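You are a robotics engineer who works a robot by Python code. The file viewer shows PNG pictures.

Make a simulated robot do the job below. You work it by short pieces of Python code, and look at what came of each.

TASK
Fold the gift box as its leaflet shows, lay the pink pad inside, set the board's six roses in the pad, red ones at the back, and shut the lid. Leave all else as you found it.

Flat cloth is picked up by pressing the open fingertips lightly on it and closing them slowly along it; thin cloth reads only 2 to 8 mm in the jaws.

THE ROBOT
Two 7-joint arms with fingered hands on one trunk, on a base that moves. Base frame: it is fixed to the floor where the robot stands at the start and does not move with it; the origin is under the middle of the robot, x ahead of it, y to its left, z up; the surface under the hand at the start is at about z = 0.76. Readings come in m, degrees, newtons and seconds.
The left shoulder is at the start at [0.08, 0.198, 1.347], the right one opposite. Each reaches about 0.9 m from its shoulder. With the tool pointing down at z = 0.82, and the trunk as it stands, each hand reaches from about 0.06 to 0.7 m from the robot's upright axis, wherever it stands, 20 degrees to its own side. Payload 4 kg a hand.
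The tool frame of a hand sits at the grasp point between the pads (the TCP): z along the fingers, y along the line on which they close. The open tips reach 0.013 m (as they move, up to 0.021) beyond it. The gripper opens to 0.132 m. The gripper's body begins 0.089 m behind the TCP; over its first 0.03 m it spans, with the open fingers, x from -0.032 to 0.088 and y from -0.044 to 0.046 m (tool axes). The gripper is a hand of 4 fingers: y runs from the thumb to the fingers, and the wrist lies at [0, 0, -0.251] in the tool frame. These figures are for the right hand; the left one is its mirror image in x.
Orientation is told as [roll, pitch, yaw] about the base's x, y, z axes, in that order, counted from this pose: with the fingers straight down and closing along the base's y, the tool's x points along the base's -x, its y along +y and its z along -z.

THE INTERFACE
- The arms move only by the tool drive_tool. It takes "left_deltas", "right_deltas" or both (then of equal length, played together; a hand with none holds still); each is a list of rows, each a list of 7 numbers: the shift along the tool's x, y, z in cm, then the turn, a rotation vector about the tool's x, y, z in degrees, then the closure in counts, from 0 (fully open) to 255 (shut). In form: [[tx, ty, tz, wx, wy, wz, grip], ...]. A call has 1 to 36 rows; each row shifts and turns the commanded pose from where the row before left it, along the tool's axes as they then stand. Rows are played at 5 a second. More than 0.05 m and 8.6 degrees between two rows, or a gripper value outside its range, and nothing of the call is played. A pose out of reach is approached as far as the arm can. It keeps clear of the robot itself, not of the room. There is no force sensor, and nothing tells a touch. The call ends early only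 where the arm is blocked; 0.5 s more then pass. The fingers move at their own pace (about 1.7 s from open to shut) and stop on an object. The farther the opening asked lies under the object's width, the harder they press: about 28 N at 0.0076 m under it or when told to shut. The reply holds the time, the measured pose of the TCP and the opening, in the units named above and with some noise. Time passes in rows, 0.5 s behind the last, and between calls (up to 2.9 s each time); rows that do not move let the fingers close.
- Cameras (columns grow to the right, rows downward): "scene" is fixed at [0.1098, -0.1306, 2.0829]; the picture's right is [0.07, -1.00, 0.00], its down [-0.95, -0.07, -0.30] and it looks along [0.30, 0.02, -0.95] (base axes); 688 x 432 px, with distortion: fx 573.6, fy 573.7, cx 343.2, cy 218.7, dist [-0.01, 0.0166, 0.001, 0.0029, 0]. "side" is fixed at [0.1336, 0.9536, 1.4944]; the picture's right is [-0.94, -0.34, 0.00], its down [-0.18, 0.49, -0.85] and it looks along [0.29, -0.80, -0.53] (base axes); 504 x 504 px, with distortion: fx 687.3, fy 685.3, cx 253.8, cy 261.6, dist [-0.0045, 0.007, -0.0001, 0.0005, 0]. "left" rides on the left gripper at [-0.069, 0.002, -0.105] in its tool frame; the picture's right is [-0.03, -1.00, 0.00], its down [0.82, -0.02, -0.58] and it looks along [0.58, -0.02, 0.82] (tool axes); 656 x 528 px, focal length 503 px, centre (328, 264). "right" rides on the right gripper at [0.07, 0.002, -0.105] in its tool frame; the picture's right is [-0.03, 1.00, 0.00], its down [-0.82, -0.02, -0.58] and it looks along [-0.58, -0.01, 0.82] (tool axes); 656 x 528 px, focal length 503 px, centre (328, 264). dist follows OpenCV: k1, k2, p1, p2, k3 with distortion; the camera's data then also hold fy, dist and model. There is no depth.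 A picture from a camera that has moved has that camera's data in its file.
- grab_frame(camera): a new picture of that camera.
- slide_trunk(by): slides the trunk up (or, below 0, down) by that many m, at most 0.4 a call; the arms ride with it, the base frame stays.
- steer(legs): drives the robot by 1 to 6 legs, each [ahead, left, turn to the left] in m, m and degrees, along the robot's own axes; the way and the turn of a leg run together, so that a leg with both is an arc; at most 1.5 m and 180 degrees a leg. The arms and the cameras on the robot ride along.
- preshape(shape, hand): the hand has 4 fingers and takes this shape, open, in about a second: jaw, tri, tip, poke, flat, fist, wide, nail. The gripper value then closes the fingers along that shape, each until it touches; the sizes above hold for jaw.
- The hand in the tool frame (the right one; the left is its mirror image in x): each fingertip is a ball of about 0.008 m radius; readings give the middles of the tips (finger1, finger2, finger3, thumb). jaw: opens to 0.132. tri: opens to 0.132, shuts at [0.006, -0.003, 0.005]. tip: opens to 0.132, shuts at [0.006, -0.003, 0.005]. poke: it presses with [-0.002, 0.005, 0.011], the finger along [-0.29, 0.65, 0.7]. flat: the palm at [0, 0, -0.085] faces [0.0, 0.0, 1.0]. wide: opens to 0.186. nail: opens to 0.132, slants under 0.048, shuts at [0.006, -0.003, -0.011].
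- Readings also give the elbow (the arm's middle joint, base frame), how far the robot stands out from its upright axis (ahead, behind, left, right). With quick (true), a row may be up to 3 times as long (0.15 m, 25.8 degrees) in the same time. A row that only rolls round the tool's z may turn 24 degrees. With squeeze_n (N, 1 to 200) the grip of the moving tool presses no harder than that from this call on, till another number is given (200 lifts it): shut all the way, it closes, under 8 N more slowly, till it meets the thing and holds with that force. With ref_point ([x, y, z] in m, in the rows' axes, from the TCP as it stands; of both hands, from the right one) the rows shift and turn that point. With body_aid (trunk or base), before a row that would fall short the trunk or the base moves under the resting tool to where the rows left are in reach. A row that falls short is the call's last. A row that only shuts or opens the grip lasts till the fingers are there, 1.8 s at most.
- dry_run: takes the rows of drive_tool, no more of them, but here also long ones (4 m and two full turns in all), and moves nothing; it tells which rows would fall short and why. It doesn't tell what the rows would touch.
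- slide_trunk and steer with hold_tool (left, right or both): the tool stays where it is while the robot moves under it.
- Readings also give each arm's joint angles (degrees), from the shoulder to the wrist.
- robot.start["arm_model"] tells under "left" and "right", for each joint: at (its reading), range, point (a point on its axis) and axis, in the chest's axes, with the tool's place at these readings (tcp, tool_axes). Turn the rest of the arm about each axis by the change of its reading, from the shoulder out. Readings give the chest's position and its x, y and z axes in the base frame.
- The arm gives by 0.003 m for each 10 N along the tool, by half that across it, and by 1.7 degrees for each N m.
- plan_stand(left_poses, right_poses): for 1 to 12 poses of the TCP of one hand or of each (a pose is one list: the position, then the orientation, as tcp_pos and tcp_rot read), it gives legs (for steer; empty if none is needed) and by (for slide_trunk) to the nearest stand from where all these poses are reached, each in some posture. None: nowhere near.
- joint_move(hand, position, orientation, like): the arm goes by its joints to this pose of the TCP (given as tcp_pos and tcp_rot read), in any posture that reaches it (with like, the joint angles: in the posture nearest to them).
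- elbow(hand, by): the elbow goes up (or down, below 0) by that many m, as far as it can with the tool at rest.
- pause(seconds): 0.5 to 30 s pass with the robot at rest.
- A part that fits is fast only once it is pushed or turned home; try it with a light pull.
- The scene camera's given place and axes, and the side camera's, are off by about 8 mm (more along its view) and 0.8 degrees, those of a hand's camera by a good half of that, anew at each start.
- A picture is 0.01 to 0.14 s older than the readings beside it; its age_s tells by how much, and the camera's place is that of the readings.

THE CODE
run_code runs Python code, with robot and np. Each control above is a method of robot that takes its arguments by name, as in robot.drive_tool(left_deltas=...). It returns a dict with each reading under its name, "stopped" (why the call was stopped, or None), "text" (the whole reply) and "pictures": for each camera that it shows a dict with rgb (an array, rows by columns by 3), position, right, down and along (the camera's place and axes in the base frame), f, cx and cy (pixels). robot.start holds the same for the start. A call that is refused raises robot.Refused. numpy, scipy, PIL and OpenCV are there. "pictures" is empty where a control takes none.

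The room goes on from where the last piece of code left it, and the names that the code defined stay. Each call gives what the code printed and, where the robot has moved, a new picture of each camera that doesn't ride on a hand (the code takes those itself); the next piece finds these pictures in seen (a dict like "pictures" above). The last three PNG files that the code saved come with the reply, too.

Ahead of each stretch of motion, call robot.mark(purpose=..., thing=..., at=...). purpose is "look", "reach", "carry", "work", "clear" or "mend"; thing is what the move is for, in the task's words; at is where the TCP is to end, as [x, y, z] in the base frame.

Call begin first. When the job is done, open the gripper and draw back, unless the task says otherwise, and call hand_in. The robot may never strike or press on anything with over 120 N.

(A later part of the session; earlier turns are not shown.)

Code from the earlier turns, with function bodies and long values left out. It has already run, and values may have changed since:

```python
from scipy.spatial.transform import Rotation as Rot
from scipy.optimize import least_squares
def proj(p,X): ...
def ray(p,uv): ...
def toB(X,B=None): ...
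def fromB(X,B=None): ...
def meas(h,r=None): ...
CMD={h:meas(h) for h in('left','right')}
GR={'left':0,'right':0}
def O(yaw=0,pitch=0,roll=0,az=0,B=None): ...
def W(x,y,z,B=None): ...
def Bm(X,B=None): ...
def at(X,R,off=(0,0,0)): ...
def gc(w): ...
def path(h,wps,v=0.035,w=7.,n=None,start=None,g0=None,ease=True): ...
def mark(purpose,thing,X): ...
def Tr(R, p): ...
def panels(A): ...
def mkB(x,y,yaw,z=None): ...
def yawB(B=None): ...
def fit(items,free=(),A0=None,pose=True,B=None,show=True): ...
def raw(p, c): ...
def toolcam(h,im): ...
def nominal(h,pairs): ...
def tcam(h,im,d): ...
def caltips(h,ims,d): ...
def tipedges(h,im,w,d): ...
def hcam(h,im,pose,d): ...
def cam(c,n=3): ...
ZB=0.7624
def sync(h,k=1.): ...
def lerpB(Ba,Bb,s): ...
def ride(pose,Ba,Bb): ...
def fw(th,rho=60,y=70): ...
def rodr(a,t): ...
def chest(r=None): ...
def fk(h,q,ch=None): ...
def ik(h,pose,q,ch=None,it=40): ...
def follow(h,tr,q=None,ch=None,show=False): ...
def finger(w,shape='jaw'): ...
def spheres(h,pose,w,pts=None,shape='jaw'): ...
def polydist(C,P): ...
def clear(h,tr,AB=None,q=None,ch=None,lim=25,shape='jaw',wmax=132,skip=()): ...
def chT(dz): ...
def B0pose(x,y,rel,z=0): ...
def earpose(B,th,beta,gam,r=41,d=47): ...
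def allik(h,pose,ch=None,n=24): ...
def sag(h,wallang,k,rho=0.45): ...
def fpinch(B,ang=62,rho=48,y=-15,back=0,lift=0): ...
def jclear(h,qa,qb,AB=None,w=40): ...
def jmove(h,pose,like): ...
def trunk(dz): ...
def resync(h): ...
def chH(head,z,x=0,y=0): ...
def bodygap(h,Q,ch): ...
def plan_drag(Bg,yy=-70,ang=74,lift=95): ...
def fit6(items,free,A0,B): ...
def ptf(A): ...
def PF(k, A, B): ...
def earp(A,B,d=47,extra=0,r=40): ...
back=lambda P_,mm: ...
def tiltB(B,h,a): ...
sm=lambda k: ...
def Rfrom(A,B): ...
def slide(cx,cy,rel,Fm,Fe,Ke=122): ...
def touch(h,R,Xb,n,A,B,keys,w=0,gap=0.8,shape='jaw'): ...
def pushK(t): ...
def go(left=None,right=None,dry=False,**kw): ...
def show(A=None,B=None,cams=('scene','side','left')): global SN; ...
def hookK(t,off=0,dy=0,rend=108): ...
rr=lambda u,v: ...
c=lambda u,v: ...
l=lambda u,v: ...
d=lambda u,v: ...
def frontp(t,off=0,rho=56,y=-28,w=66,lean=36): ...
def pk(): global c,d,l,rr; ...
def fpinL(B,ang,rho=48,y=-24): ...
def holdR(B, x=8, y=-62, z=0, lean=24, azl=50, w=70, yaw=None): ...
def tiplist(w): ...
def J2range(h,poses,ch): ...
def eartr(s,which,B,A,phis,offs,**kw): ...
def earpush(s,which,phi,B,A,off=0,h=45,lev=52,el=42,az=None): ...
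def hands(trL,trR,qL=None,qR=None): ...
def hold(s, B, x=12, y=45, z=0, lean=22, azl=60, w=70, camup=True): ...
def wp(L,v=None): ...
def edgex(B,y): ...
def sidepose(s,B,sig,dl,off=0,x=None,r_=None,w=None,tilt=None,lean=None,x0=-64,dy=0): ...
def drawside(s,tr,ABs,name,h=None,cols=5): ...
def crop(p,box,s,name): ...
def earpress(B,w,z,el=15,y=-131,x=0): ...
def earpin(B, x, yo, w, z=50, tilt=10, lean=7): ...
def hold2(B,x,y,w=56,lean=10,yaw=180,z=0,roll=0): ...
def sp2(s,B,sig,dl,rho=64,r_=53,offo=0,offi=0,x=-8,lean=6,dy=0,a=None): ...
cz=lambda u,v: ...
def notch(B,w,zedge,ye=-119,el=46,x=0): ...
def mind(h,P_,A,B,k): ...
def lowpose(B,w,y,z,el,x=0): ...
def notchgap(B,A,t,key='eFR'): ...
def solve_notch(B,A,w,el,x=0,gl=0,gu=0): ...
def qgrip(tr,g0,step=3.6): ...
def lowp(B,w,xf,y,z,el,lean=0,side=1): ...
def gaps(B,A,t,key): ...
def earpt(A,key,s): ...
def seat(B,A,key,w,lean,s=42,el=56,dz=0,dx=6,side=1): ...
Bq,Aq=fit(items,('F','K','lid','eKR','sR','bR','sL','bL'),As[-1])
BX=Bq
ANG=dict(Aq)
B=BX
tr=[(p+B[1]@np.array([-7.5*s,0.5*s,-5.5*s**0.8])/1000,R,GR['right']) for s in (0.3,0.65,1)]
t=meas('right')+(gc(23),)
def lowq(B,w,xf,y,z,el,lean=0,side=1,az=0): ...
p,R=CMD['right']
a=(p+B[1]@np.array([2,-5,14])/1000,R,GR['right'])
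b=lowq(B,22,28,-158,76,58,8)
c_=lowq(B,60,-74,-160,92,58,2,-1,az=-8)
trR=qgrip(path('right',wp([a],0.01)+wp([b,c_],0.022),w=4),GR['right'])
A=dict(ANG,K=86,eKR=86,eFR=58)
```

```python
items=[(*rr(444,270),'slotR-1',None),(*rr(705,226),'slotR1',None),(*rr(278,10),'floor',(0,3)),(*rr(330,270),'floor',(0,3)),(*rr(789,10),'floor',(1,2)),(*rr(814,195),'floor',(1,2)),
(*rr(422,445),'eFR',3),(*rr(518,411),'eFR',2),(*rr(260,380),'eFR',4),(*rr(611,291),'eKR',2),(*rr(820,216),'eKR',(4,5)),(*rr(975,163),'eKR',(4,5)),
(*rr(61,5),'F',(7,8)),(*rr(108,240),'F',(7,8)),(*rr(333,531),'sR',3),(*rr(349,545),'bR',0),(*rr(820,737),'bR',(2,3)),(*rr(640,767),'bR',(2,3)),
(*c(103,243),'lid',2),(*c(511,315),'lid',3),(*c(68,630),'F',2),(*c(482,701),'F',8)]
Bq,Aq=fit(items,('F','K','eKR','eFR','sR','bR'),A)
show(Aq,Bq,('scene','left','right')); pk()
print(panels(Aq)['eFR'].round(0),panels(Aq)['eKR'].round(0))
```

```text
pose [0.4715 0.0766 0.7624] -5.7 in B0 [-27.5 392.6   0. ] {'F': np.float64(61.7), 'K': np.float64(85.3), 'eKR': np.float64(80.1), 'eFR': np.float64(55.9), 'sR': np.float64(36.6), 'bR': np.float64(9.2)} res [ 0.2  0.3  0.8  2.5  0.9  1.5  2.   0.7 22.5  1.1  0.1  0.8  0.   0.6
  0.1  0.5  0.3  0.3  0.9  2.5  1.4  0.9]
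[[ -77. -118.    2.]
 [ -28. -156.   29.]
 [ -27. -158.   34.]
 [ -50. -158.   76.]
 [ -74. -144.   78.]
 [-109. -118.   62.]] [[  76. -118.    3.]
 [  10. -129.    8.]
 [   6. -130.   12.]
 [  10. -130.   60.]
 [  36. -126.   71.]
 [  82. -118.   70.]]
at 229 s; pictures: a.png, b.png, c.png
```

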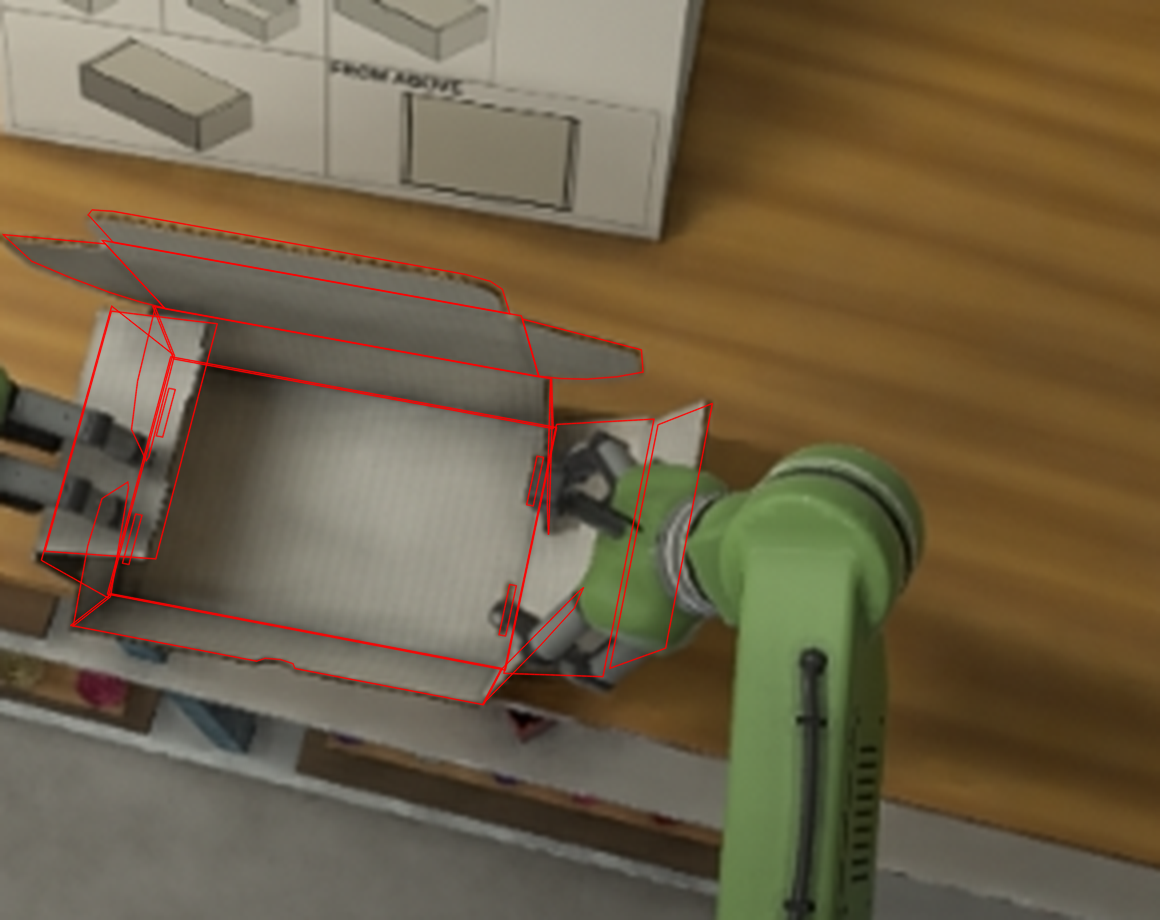

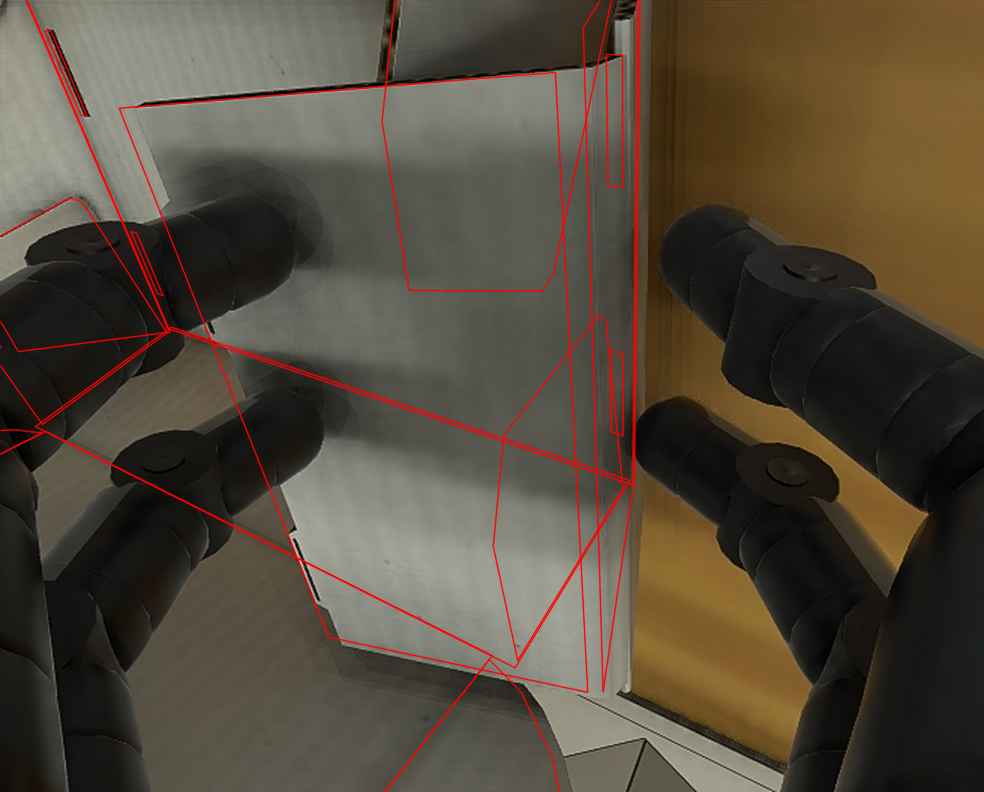

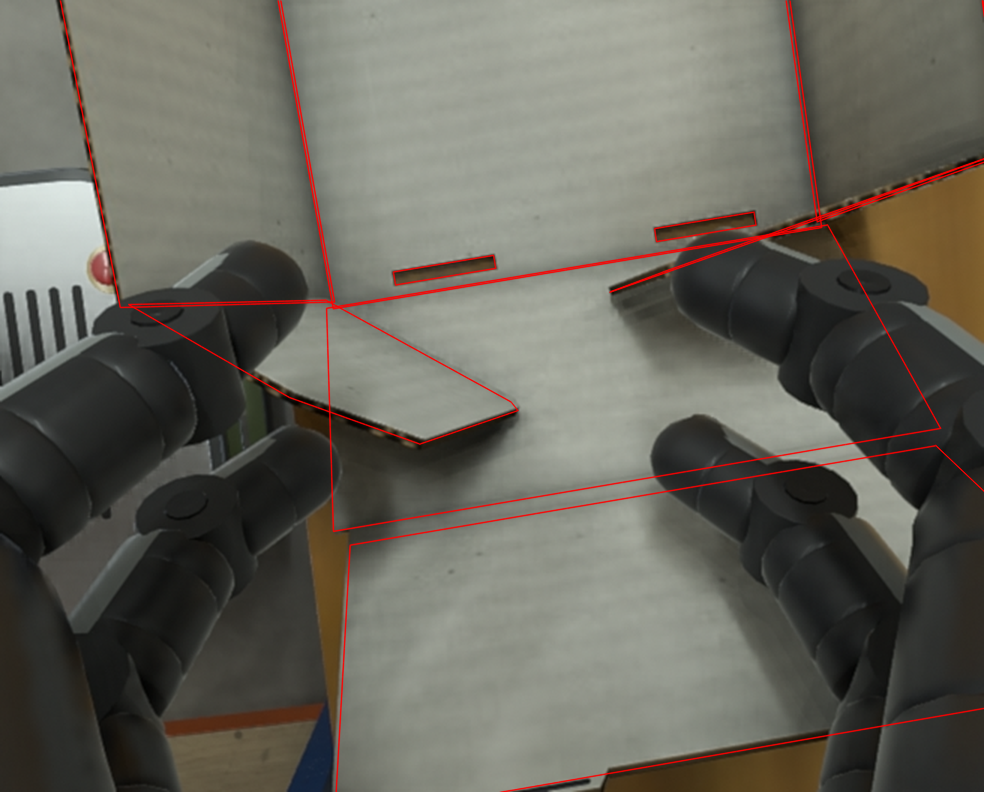

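```python
BX=Bq; ANG=dict(Aq); B=BX; sync('right')
def seatF(B,A,w,az,gu,s=41,el=56,lean=0,gl=0):
    e=earpt(A,'eFR',s)
    def f(v):
        t=lowq(B,w,v[2],v[0],v[1],el,lean,-1,az); g=gaps(B,A,t,'eFR'); R=t[1]; lo=18 if R[2,0]<0 else -18; sb=np.sign((B[1].T@R)[0,1])
        dip=Bm(t[0]+R@np.array([-lo,-sb*(w/2+8),-17])/1000,B); dip=toB(t[0]+R@np.array([-lo,-sb*(w/2+8),-17])/1000,B)*1000
        return [g[2]-gl,g[3]-gu,dip[0]-e[0]]
    s_=least_squares(f,[e[1]-12,e[2]-28,e[0]],diff_step=1e-3); t=lowq(B,w,s_.x[2],s_.x[0],s_.x[1],el,lean,-1,az)
    print(round(A['F']),round(A['eFR']),'edge',e.round(0),'ball',np.round(s_.x[[2,0,1]],1),s_.fun.round(1),'K gaps',gaps(B,A,t,'eKR').round(1))
    return t
Ls=[];As=[]
for F_,ph,az,gu,gl in((61.7,56,-9,0,3),(62,60,-9,-3.5,0),(66,70,-8,-5,0),(73,78,-6,-6,0),(80,85,-3,-6.5,0),(85,89,-1,-6.5,0),(89.5,91,0,-7,0)):
    A=dict(ANG,F=F_,eFR=ph,eKR=max(80,ph)); As.append(A); Ls.append(seatF(B,A,60,az,gu,gl=gl))
for t,A in zip(Ls,As): clear('right',[t],(A,B),lim=8)
```

```text
62 56 edge [ -78. -141.   76.] ball [ -81.1 -138.8   30.4] [-0.  0.  0.] K gaps [15.9  3.5 80.2 78.8]
62 60 edge [ -77. -138.   77.] ball [ -79.4 -131.    17.3] [-0.  0.  0.] K gaps [ 8.  -0.7 77.  77.1]
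66 70 edge [ -69. -132.   78.] ball [ -71.1 -132.3   23.4] [-0.  0.  0.] K gaps [ 4.2 -4.8 69.2 69.4]
73 78 edge [ -58. -126.   77.] ball [ -59.5 -131.8   27.3] [-0.  0.  0.] K gaps [ 2.1 -4.8 58.  59.1]
80 85 edge [ -48. -121.   74.] ball [ -48.7 -129.    15.9] [-0.2 -2.9  0. ] K gaps [ 2.  -9.6 45.7 47. ]
85 89 edge [ -41. -118.   71.] ball [ -41.5 -127.2   25.9] [-0.  0. -0.] K gaps [ 1.2 -7.5 39.7 40.7]
90 91 edge [ -36. -117.   68.] ball [ -35.7 -125.8   22.3] [-0.  0.  0.] K gaps [-0.1 -8.3 33.9 34.7]
right maxerr 0.1 at 0 margins [ 97.  46.  30.  48.  99.  62. 125.] end [ -10.  -20.   65.   50.   65. -102.   47.] maxstep 0
   {'bR/body': (-10, 0), 'sR/tip': (-2, 0), 'bR/fing': (-2, 0), 'eFR/fing': (1, 0), 'eFR/tip': (4, 0), 'sR/fing': (4, 0), 'eKR/tip': (5, 0), 'eKR/fing': (8, 0)}
right maxerr 0.0 at 0 margins [ 95.  48.  33.  47. 101.  65. 126.] end [-12. -18.  62.  49.  63. -99.  46.] maxstep 0
   {'bR/body': (-10, 0), 'sR/tip': (-8, 0), 'eFR/fing': (-2, 0), 'sR/fing': (-2, 0), 'bR/fing': (-1, 0), 'eKR/fing': (0, 0), 'eFR/tip': (1, 0), 'F/tip': (5, 0), 'eKR/tip': (5, 0)}
right maxerr 0.1 at 0 margins [ 96.  50.  33.  45. 100.  63. 126.] end [ -11.  -16.   62.   47.   64. -101.   46.] maxstep 0
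   {'bR/body': (-8, 0), 'eFR/fing': (-4, 0), 'eKR/fing': (-4, 0), 'sR/tip': (-3, 0), 'eKR/tip': (0, 0), 'eFR/tip': (1, 0), 'bR/fing': (2, 0), 'sR/fing': (3, 0)}
right maxerr 0.0 at 0 margins [ 96.  54.  34.  42.  99.  62. 127.] end [ -11.  -12.   61.   44.   65. -102.   45.] maxstep 0
   {'eKR/fing': (-4, 0), 'bR/body': (-4, 0), 'eFR/fing': (-3, 0), 'eFR/tip': (1, 0), 'eKR/tip': (1, 0), 'sR/tip': (2, 0), 'bR/fing': (6, 0)}
right maxerr 0.0 at 0 margins [ 96.  60.  39.  38.  99.  62. 131.] end [ -11.   -6.   56.   40.   65. -102.   41.] maxstep 0
   {'eFR/fing': (-9, 0), 'eKR/fing': (-8, 0), 'bR/body': (-5, 0), 'sR/tip': (-3, 0), 'eFR/tip': (1, 0), 'eKR/tip': (2, 0), 'sR/fing': (3, 0), 'bR/fing': (7, 0)}
right maxerr 0.0 at 0 margins [ 95.  63.  39.  36.  98.  60. 132.] end [ -12.   -3.   56.   38.   66. -104.   40.] maxstep 0
   {'eKR/fing': (-7, 0), 'eFR/fing': (-6, 0), 'eFR/tip': (1, 0), 'eKR/tip': (2, 0), 'bR/body': (2, 0), 'sR/tip': (8, 0)}
right maxerr 0.0 at 0 margins [ 95.  66.  41.  34.  98.  61. 133.] end [ -12.   -0.   54.   36.   66. -103.   39.] maxstep 0
   {'eFR/fing': (-6, 0), 'eKR/fing': (-6, 0), 'bR/body': (-2, 0), 'eFR/tip': (1, 0), 'eKR/tip': (1, 0), 'sR/tip': (7, 0)}
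at 229 s; pictures: none, as the robot has not moved
```

```python
def seat2(B,A,w,az,dd,s=41,el=56,gl=0,zfix=None):
    P=panels(A)['eFR']; e=earpt(A,'eFR',s); n=np.cross(P[5]-P[0],P[3]-P[0]); n/=np.linalg.norm(n); n*=-np.sign(n[1])
    def f(v):
        t=lowq(B,w,v[0],v[1],v[2],el,0,-1,az); Rb=B[1].T@t[1]; lo=18 if t[1][2,0]<0 else -18; m=-np.sign(lo)*Rb[:,0]
        L=np.array(v); U=L+36*m
        return [(L-P[0])@n-8.85-gl,((U-e)@m-dd) if zfix is None else v[2]-zfix,(U-e)@Rb[:,1]]
    s_=least_squares(f,[e[0],e[1]-9,e[2]-40]); t=lowq(B,w,*s_.x,el,0,-1,az)
    print(round(A['F']),round(A['eFR']),'edge',e.round(0),'ball',np.round(s_.x,1),'F gaps',gaps(B,A,t,'eFR')[2:].round(1),'K gaps',gaps(B,A,t,'eKR')[:2].round(1))
    return t
Ls=[];As=[]
for F_,ph,az,dd,gl,zf,s_ in((61.7,56,-9,0,3,62,46),(62,68,-9,0,0,52,46),(63,80,-7,7,0,None,43),(67,84,-6,5.5,0,None,42),(73,87,-4,5,0,None,41),(80,89,-2,4.5,0,None,41),(85,90,-1,4.5,0,None,41),(89.5,91,0,4,0,None,41)):
    A=dict(ANG,F=F_,eFR=ph,eKR=80 if F_<72 else ph); As.append(A); Ls.append(seat2(B,A,60,az,dd,s_,gl=gl,zfix=zf))
for t,A in zip(Ls,As): clear('right',[t],(A,B),lim=6)
```

```text
62 56 edge [ -75. -144.   78.] ball [ -75.9 -152.    62. ] F gaps [ 3.  10.6] K gaps [26.7 14.2]
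62 68 edge [ -70. -135.   80.] ball [ -71. -139.   52.] F gaps [-0.   6.4] K gaps [12.6  5.2]
63 80 edge [ -69. -125.   80.] ball [ -70.1 -130.5   35.9] F gaps [ 0.  -2.1] K gaps [1.2 4.6]
67 84 edge [ -64. -122.   79.] ball [ -65.2 -129.1   34.8] F gaps [ 0.  -3.6] K gaps [-1.6  3.8]
73 87 edge [ -57. -120.   77.] ball [ -57.6 -128.    33.7] F gaps [ 0.  -4.3] K gaps [ 3.6 -2.2]
80 89 edge [ -48. -118.   74.] ball [ -48.  -127.1   30.7] F gaps [ 0.  -5.1] K gaps [ 2.3 -5.4]
85 90 edge [ -41. -118.   71.] ball [ -41.4 -126.6   28.2] F gaps [-0.  -5.2] K gaps [ 1.3 -6.3]
90 91 edge [ -36. -117.   68.] ball [ -35.7 -125.8   24.3] F gaps [-0.  -5.9] K gaps [-0.  -7.2]
right maxerr 0.0 at 0 margins [ 98.  45.  26.  47.  96.  56. 121.] end [  -9.  -21.   69.   49.   68. -108.   51.] maxstep 0
   {'bR/fing': (1, 0), 'eFR/tip': (4, 0)}
right maxerr 0.0 at 0 margins [ 97.  47.  28.  46.  98.  59. 122.] end [ -10.  -19.   67.   48.   66. -105.   50.] maxstep 0
   {'eFR/tip': (1, 0)}
right maxerr 0.0 at 0 margins [ 96.  50.  31.  45.  99.  61. 125.] end [ -11.  -16.   64.   47.   65. -103.   47.] maxstep 0
   {'eFR/fing': (-1, 0), 'eFR/tip': (1, 0), 'bR/body': (1, 0), 'eKR/tip': (2, 0)}
right maxerr 0.0 at 0 margins [ 95.  52.  32.  43.  99.  61. 126.] end [ -12.  -14.   63.   45.   65. -103.   46.] maxstep 0
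   {'eFR/fing': (-3, 0), 'eKR/tip': (-1, 0), 'eFR/tip': (1, 0), 'bR/body': (2, 0), 'eKR/fing': (5, 0)}
right maxerr 0.1 at 0 margins [ 95.  56.  34.  40.  98.  60. 128.] end [ -12.  -10.   61.   42.   66. -104.   44.] maxstep 0
   {'eFR/fing': (-3, 0), 'eKR/fing': (-1, 0), 'eKR/tip': (0, 0), 'eFR/tip': (1, 0), 'bR/body': (4, 0)}
right maxerr 0.0 at 0 margins [ 95.  60.  36.  38.  98.  60. 130.] end [ -12.   -6.   59.   40.   66. -104.   42.] maxstep 0
   {'eFR/fing': (-4, 0), 'eKR/fing': (-4, 0), 'eFR/tip': (1, 0), 'eKR/tip': (1, 0)}
right maxerr 0.0 at 0 margins [ 95.  63.  38.  36.  98.  60. 131.] end [ -12.   -3.   57.   38.   66. -104.   41.] maxstep 0
   {'eKR/fing': (-5, 0), 'eFR/fing': (-4, 0), 'eFR/tip': (1, 0), 'eKR/tip': (2, 0), 'bR/body': (4, 0)}
right maxerr 0.0 at 0 margins [ 95.  65.  40.  34.  98.  60. 133.] end [ -12.   -1.   55.   36.   66. -104.   39.] maxstep 0
   {'eKR/fing': (-6, 0), 'eFR/fing': (-5, 0), 'bR/body': (0, 0), 'eFR/tip': (1, 0), 'eKR/tip': (1, 0)}
at 229 s; pictures: none, as the robot has not moved
```

```python
def seat3(B,A,w,az,dd,s=46,el=54,gl=0,zfix=None,lean=0):
    P=panels(A)['eFR']; e=earpt(A,'eFR',s); n=np.cross(P[5]-P[0],P[3]-P[0]); n/=np.linalg.norm(n); n*=-np.sign(n[1])
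    def f(v):
        t=lowq(B,w,v[0],v[1],v[2],el,lean,-1,az); Rb=B[1].T@t[1]; lo=18 if t[1][2,0]<0 else -18; m=-np.sign(lo)*Rb[:,0]
        L=np.array(v); U=L+36*m; L2=L+Rb[:,1]*np.sign(Rb[0,1])*(w+16)
        return [min((L-P[0])@n,(L2-P[0])@n)-8.85-gl,((U-e)@m-dd) if zfix is None else v[2]-zfix,(U-e)@Rb[:,1]]
    s_=least_squares(f,[e[0],e[1]-9,e[2]-40]); t=lowq(B,w,*s_.x,el,lean,-1,az)
    print(round(A['F']),round(A['eFR']),'edge',e.round(0),'ball',np.round(s_.x,1),'F gaps',gaps(B,A,t,'eFR').round(1),'K gaps',gaps(B,A,t,'eKR')[:2].round(1))
    return t
Ls=[];As=[]
for F_,ph,az,dd,gl,zf,s_ in((61.7,56,-12,0,3,66,46),(62,68,-11,0,0,56,46),(63,80,-9,7,0,None,46),(67,84,-6,5.5,0,None,46),(73,87,-3,5,0,None,46),(80,89,-1,4.5,0,None,46),(85,90,0,4.5,0,None,46),(89.5,91,0,4,0,None,46)):
    A=dict(ANG,F=F_,eFR=ph); As.append(A); Ls.append(seat3(B,A,10,az,dd,s_,gl=gl,zfix=zf))
for t,A in zip(Ls,As): clear('right',[t],(A,B),lim=6)
p0=lowq(B,10,-75,-166,88,56,0,-1,-11)
trR=qgrip(path('right',wp([p0],0.01)+wp(Ls[:1],0.012)+wp(Ls[1:],0.008),w=4),GR['right']); print(len(trR),[round(132*(1-t[2]/255)) for t in trR])
clear('right',trR[:5],(ANG,B),lim=12);
```

```text
62 56 edge [ -75. -144.   78.] ball [ -78.4 -161.5   66. ] F gaps [ 3.  12.  11.   5.4] K gaps [64.5 54.8]
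62 68 edge [ -70. -135.   80.] ball [ -72.  -143.5   56. ] F gaps [0.  8.4 3.8 5.5] K gaps [50.3 45.9]
63 80 edge [ -67. -126.   81.] ball [ -67.6 -131.2   39.2] F gaps [ 0.  -2.3  0.  -2.1] K gaps [41.6 38. ]
67 84 edge [ -61. -123.   80.] ball [ -61.4 -129.6   38.1] F gaps [ 0.2 -3.7  0.  -3.7] K gaps [33.6 32.9]
73 87 edge [ -52. -120.   78.] ball [ -52.6 -128.3   36.7] F gaps [ 0.1 -3.2 -0.  -4.6] K gaps [23.8 26.7]
80 89 edge [ -43. -119.   75.] ball [ -42.8 -127.2   33.1] F gaps [ 0.  -1.7  0.  -5.3] K gaps [14.7 19.3]
85 90 edge [ -36. -118.   71.] ball [ -36.2 -126.6   30.1] F gaps [-0.  -0.2 -0.  -5.4] K gaps [ 9.2 14.6]
90 91 edge [ -31. -117.   68.] ball [ -30.7 -125.8   25.9] F gaps [ 0.5  0.4 -0.  -5.9] K gaps [3.4 9.2]
right maxerr 0.0 at 0 margins [100.  35.  22.  54.  95.  57. 121.] end [  -7.  -31.   73.   56.   69. -107.   51.] maxstep 0
   {'bR/fing': (-3, 0), 'eFR/tip': (4, 0)}
right maxerr 0.0 at 0 margins [ 97.  39.  25.  52.  97.  60. 121.] end [ -10.  -27.   70.   54.   67. -104.   51.] maxstep 0
   {'eFR/tip': (1, 0)}
right maxerr 0.1 at 0 margins [ 96.  43.  29.  50.  98.  62. 124.] end [ -11.  -23.   66.   52.   66. -102.   48.] maxstep 0
   {'eFR/fing': (-1, 0), 'bR/body': (0, 0), 'eFR/tip': (1, 0)}
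right maxerr 0.1 at 0 margins [ 96.  46.  30.  47.  97.  60. 126.] end [ -11.  -20.   65.   49.   67. -104.   46.] maxstep 0
   {'eFR/fing': (-2, 0), 'eFR/tip': (1, 0), 'bR/body': (2, 0)}
right maxerr 0.1 at 0 margins [ 96.  51.  32.  44.  95.  59. 128.] end [ -11.  -15.   63.   46.   69. -105.   44.] maxstep 0
   {'eFR/fing': (-3, 0), 'eFR/tip': (1, 0), 'bR/body': (4, 0)}
right maxerr 0.0 at 0 margins [ 96.  55.  34.  41.  95.  58. 130.] end [ -11.  -11.   61.   43.   69. -106.   42.] maxstep 0
   {'eFR/fing': (-4, 0), 'eFR/tip': (1, 0), 'bR/body': (5, 0)}
right maxerr 0.0 at 0 margins [ 96.  58.  36.  39.  95.  59. 132.] end [ -11.   -8.   59.   41.   69. -105.   40.] maxstep 0
   {'eFR/fing': (-4, 0), 'eFR/tip': (1, 0), 'bR/body': (4, 0)}
right maxerr 0.0 at 0 margins [ 96.  59.  37.  38.  95.  60. 133.] end [ -11.   -7.   58.   40.   69. -104.   39.] maxstep 0
   {'eFR/fing': (-5, 0), 'bR/body': (0, 0), 'eFR/tip': (1, 0), 'eKR/tip': (5, 0)}
17 [49, 31, 16, 10, 10, 10, 10, 10, 10, 10, 10, 10, 10, 10, 10, 10, 10]
right maxerr 0.1 at 3 margins [ 98.  35.  19.  50.  95.  51. 116.] end [  -7.  -31.   74.   56.   69. -109.   53.] maxstep 3.0
   {'bR/fing': (0, 4), 'eFR/tip': (4, 4)}
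at 229 s; pictures: none, as the robot has not moved
```

```python
mark('work','front wall of the gift box',trR[-1][0])
r=go(right=trR)
show(As[-1],BX,('scene','left','right')); pk()
```

```text
right tcp(box) [ -17.  -114.    45.2] err [0.7 0.1 4.7] [-0.2  0.2 -0.3] open 0.0102 q [-11.5, -7.2, 59.3, 39.4, 68.5, -104.8, 40.6]
at 233 s; pictures: scene, side, a.png, b.png, c.png
```

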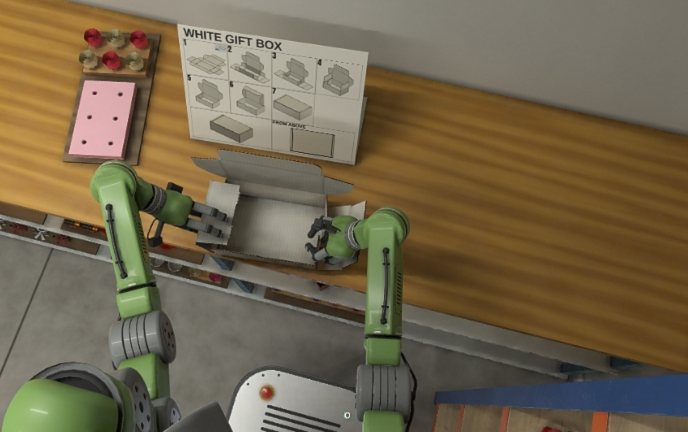

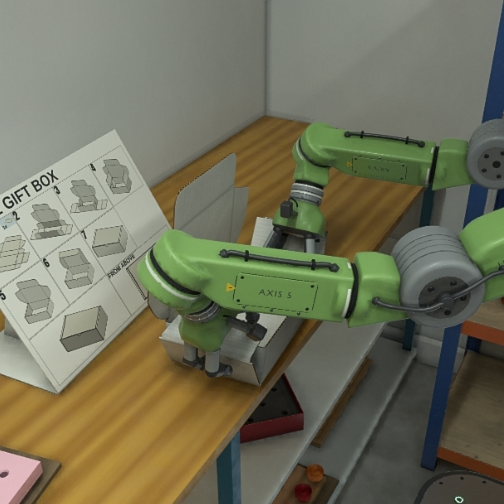

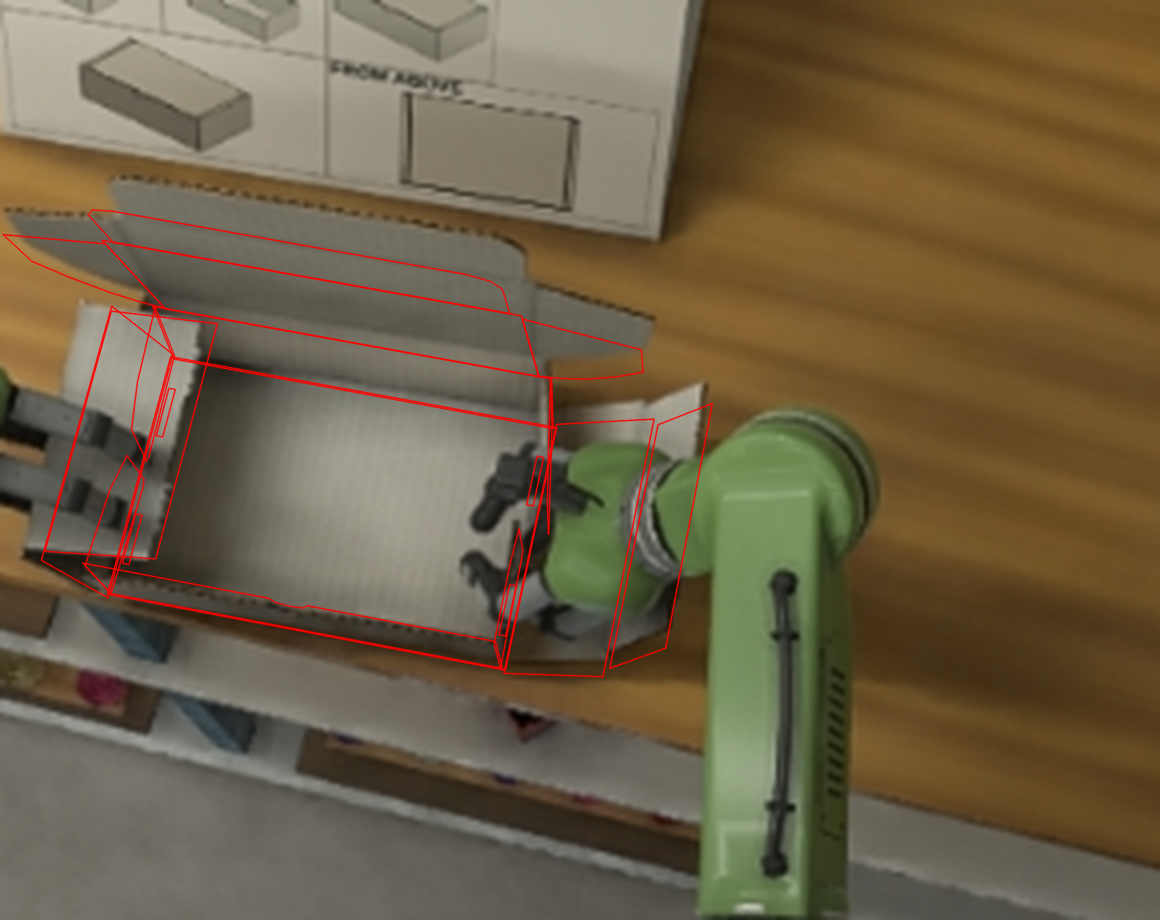

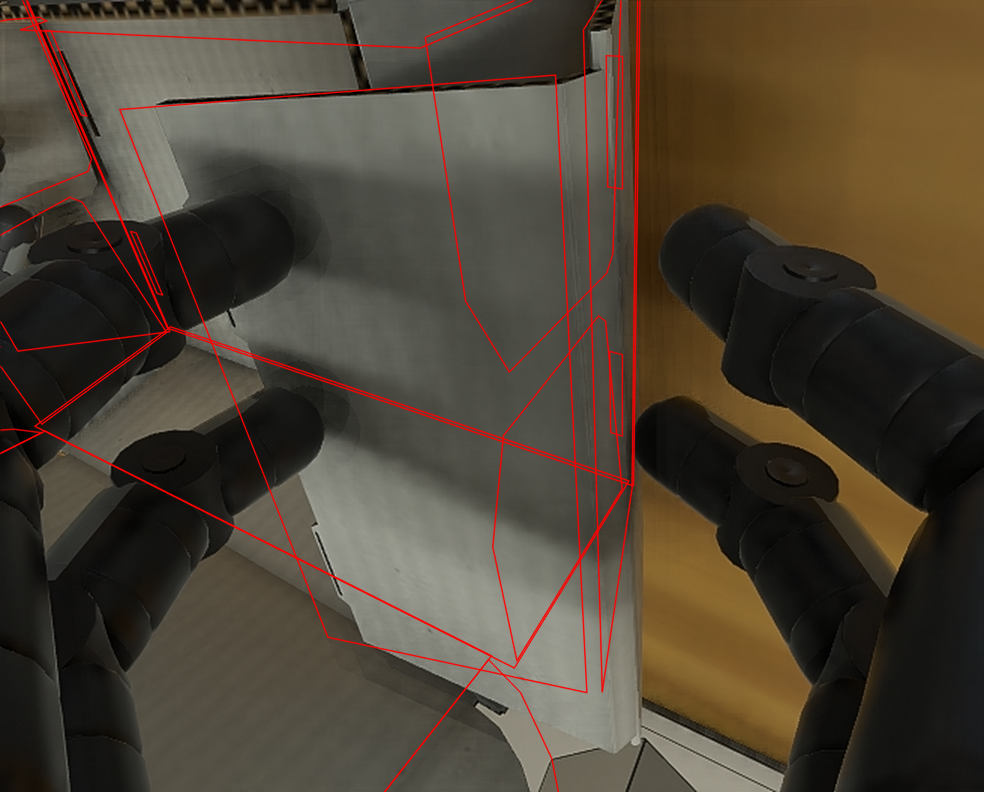

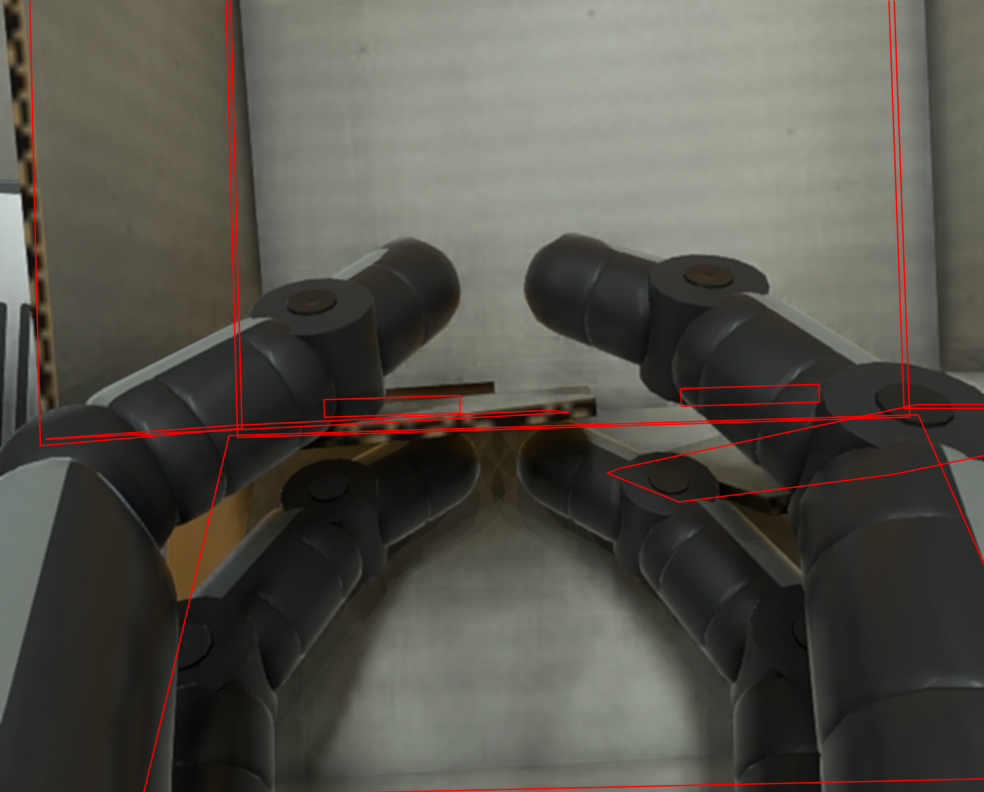

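```python
items=[(*rr(240,10),'floor',(0,3)),(*rr(261,285),'floor',(0,3)),(*rr(923,10),'floor',(1,2)),(*rr(940,360),'floor',(1,2)),(*rr(494,383),'slotR-1',0),
(*rr(14,10),'F',(7,8)),(*rr(50,400),'F',(7,8)),(*rr(595,407),'eFR',3),(*rr(340,437),'eFR',(4,5)),(*rr(775,510),'eKR',3),
(*c(118,212),'lid',2),(*c(530,280),'lid',3),(*c(703,382),'bR',2),(*c(642,401),'sR',2),
(*l(157,103),'bL',3),(*l(364,642),'bL',2),(*l(617,752),'bL',1),(*l(560,80),'bL',0),(*l(100,8),'F',(2,3)),(*l(300,6),'F',(2,3)),(*l(343,12),'eFL',(4,5)),(*l(362,85),'eFL',(4,5)),(*l(477,704),'lid',1),(*l(80,92),'slotR-1',None),(*l(140,478),'lid',(0,1)),(*l(350,620),'lid',(0,1))]
Bq,Aq=fit(items,('F','K','lid','eKR','eFR','eFL','sR','bR','sL','bL'),As[-1])
show(Aq,Bq,('scene','left','right')); pk()
```

```text
pose [0.4761 0.0768 0.7624] -4.0 in B0 [-23.  393.4   0. ] {'F': np.float64(84.1), 'K': np.float64(81.8), 'lid': np.float64(12.1), 'eKR': np.float64(78.4), 'eFR': np.float64(91.1), 'eFL': np.float64(135.2), 'sR': np.float64(42.1), 'bR': np.float64(2.8), 'sL': np.float64(69.1), 'bL': np.float64(55.1)} res [ 4.5  1.9  2.   1.2  7.7  5.7  1.1  4.   4.7  0.2  3.7  1.8  0.6  1.
  5.8  8.7 34.9  6.9  2.   0.4 27.   0.9 28.4  4.4  7.1 13.4]
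at 233 s; pictures: a.png, b.png, c.png
```

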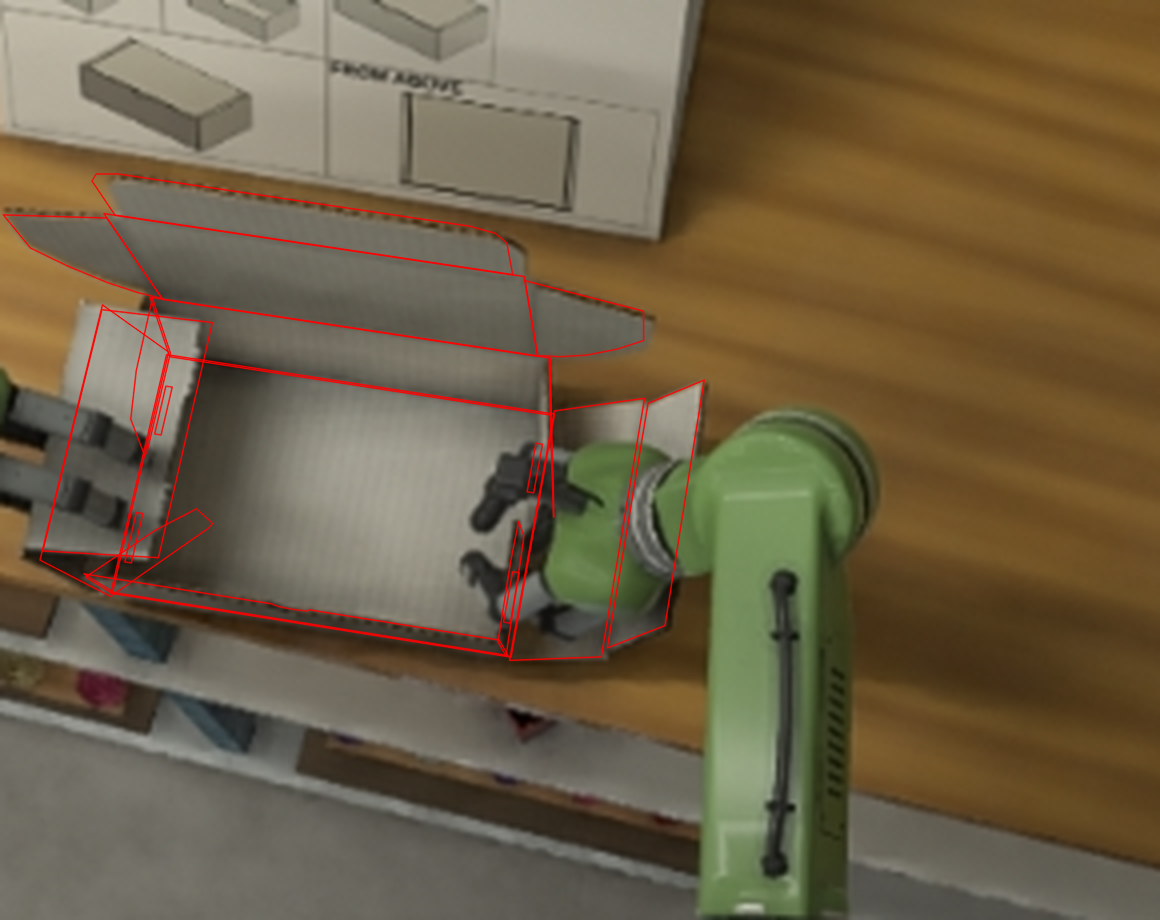

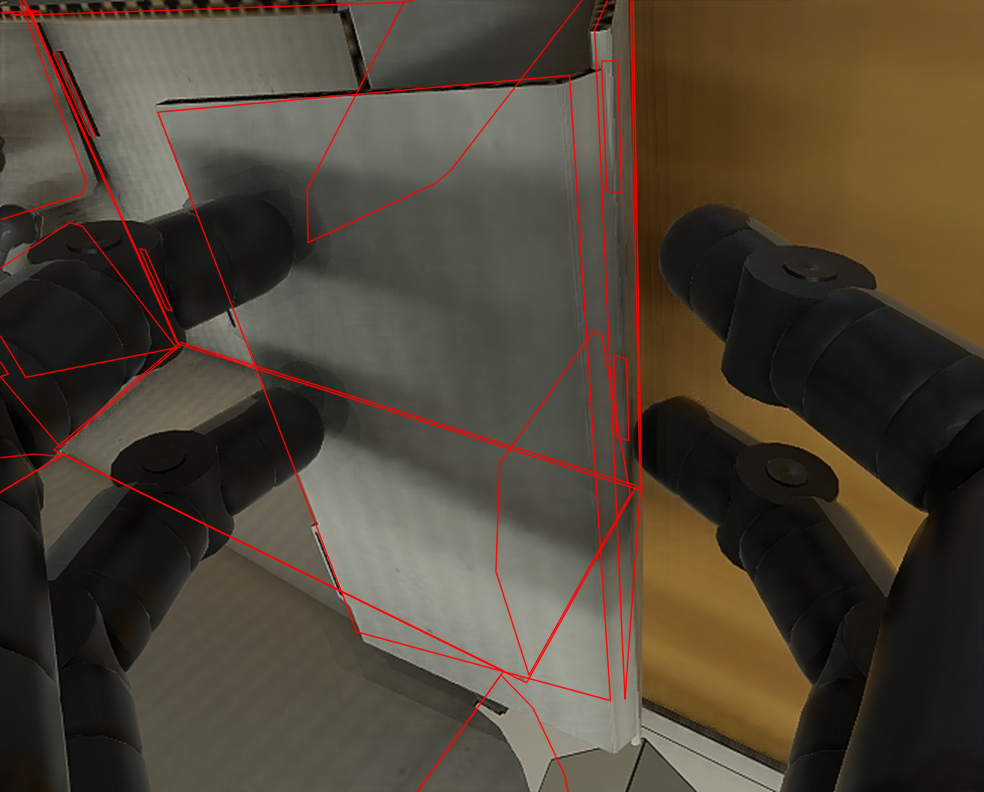

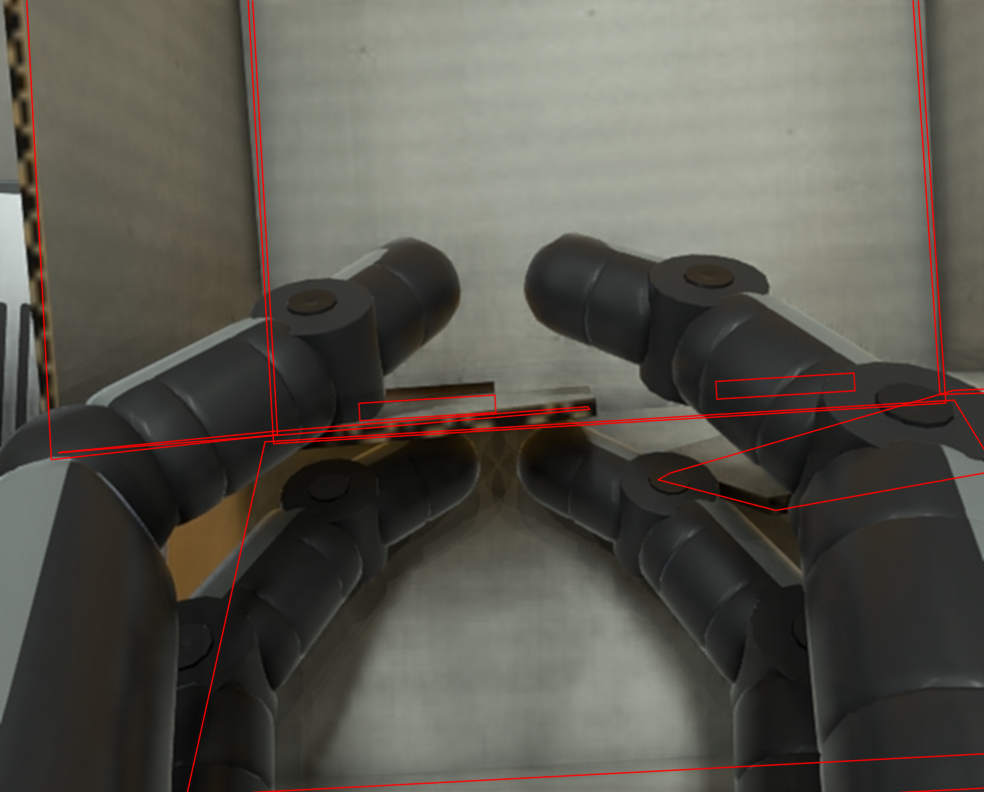

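```python
def fit6(items,free,A0,B=None):
    B=B or BX; A0=dict(A0)
    def un(x):
        A=dict(A0); A.update(zip(free,x[6:])); return [B[0]+B[1]@x[:3]/1000,B[1]@Rot.from_rotvec(np.radians(x[3:6])).as_matrix()],A
    def f(x):
        Bq,A=un(x); Pn=panels(A); r=[]
        for c,uv,k,i in items:
            P=fromB(Pn[k]/1000,Bq)
            if isinstance(i,tuple):
                n=np.cross(P[i[0]]-c['position'],P[i[1]]-c['position']); n/=np.linalg.norm(n); r.append([ray(c,uv)@n*c['f'],0])
            else: r.append(proj(c,P.mean(0) if i is None else P[i])-uv)
        return np.ravel(r)
    s=least_squares(f,np.r_[np.zeros(6),[A0[k] for k in free]],loss='soft_l1',f_scale=1.5); Bq,A=un(s.x)
    print('shift',s.x[:3].round(1),'rot',s.x[3:6].round(1),{k:round(A[k],1) for k in free},'res',np.round(np.linalg.norm(s.fun.reshape(-1,2),axis=1),1))
    print('floor corners z',((fromB(panels(A)['floor']/1000,Bq)[:,2]-ZB)*1000).round(1)); return Bq,A
items+= [(*l(343,10),'F',2),(*c(82,301),'bL',1),(*c(200,321),'bL',2),(*c(148,558),'bL',3),(*l(92,173),'eFR',2)]
B6,A6=fit6(items,('F','K','lid','eKR','eFR','eFL','sR','bR','sL','bL'),dict(Aq,eFL=92),Bq)
show(A6,B6,('scene','left','side')); 
```

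```text
shift [-1.3  3.5  5.8] rot [ 3.3 -0.1  0.5] {'F': np.float64(84.6), 'K': np.float64(81.4), 'lid': np.float64(12.9), 'eKR': np.float64(78.1), 'eFR': np.float64(91.2), 'eFL': np.float64(86.3), 'sR': np.float64(41.1), 'bR': np.float64(7.0), 'sL': np.float64(63.7), 'bL': np.float64(65.1)} res [ 1.1  0.2  0.5  0.2  2.5  0.6  1.8  3.3  0.8  0.1  1.1  2.4  0.   0.3
  0.5  0.7  2.9  1.3  3.1  1.4  0.4  0.1  1.6  1.9  9.9  2.4  7.4  1.
  0.5  0.4 13.5]
floor corners z [-1.3 -1.1 12.9 12.7]
at 233 s; pictures: a.png, b.png, c.png
```

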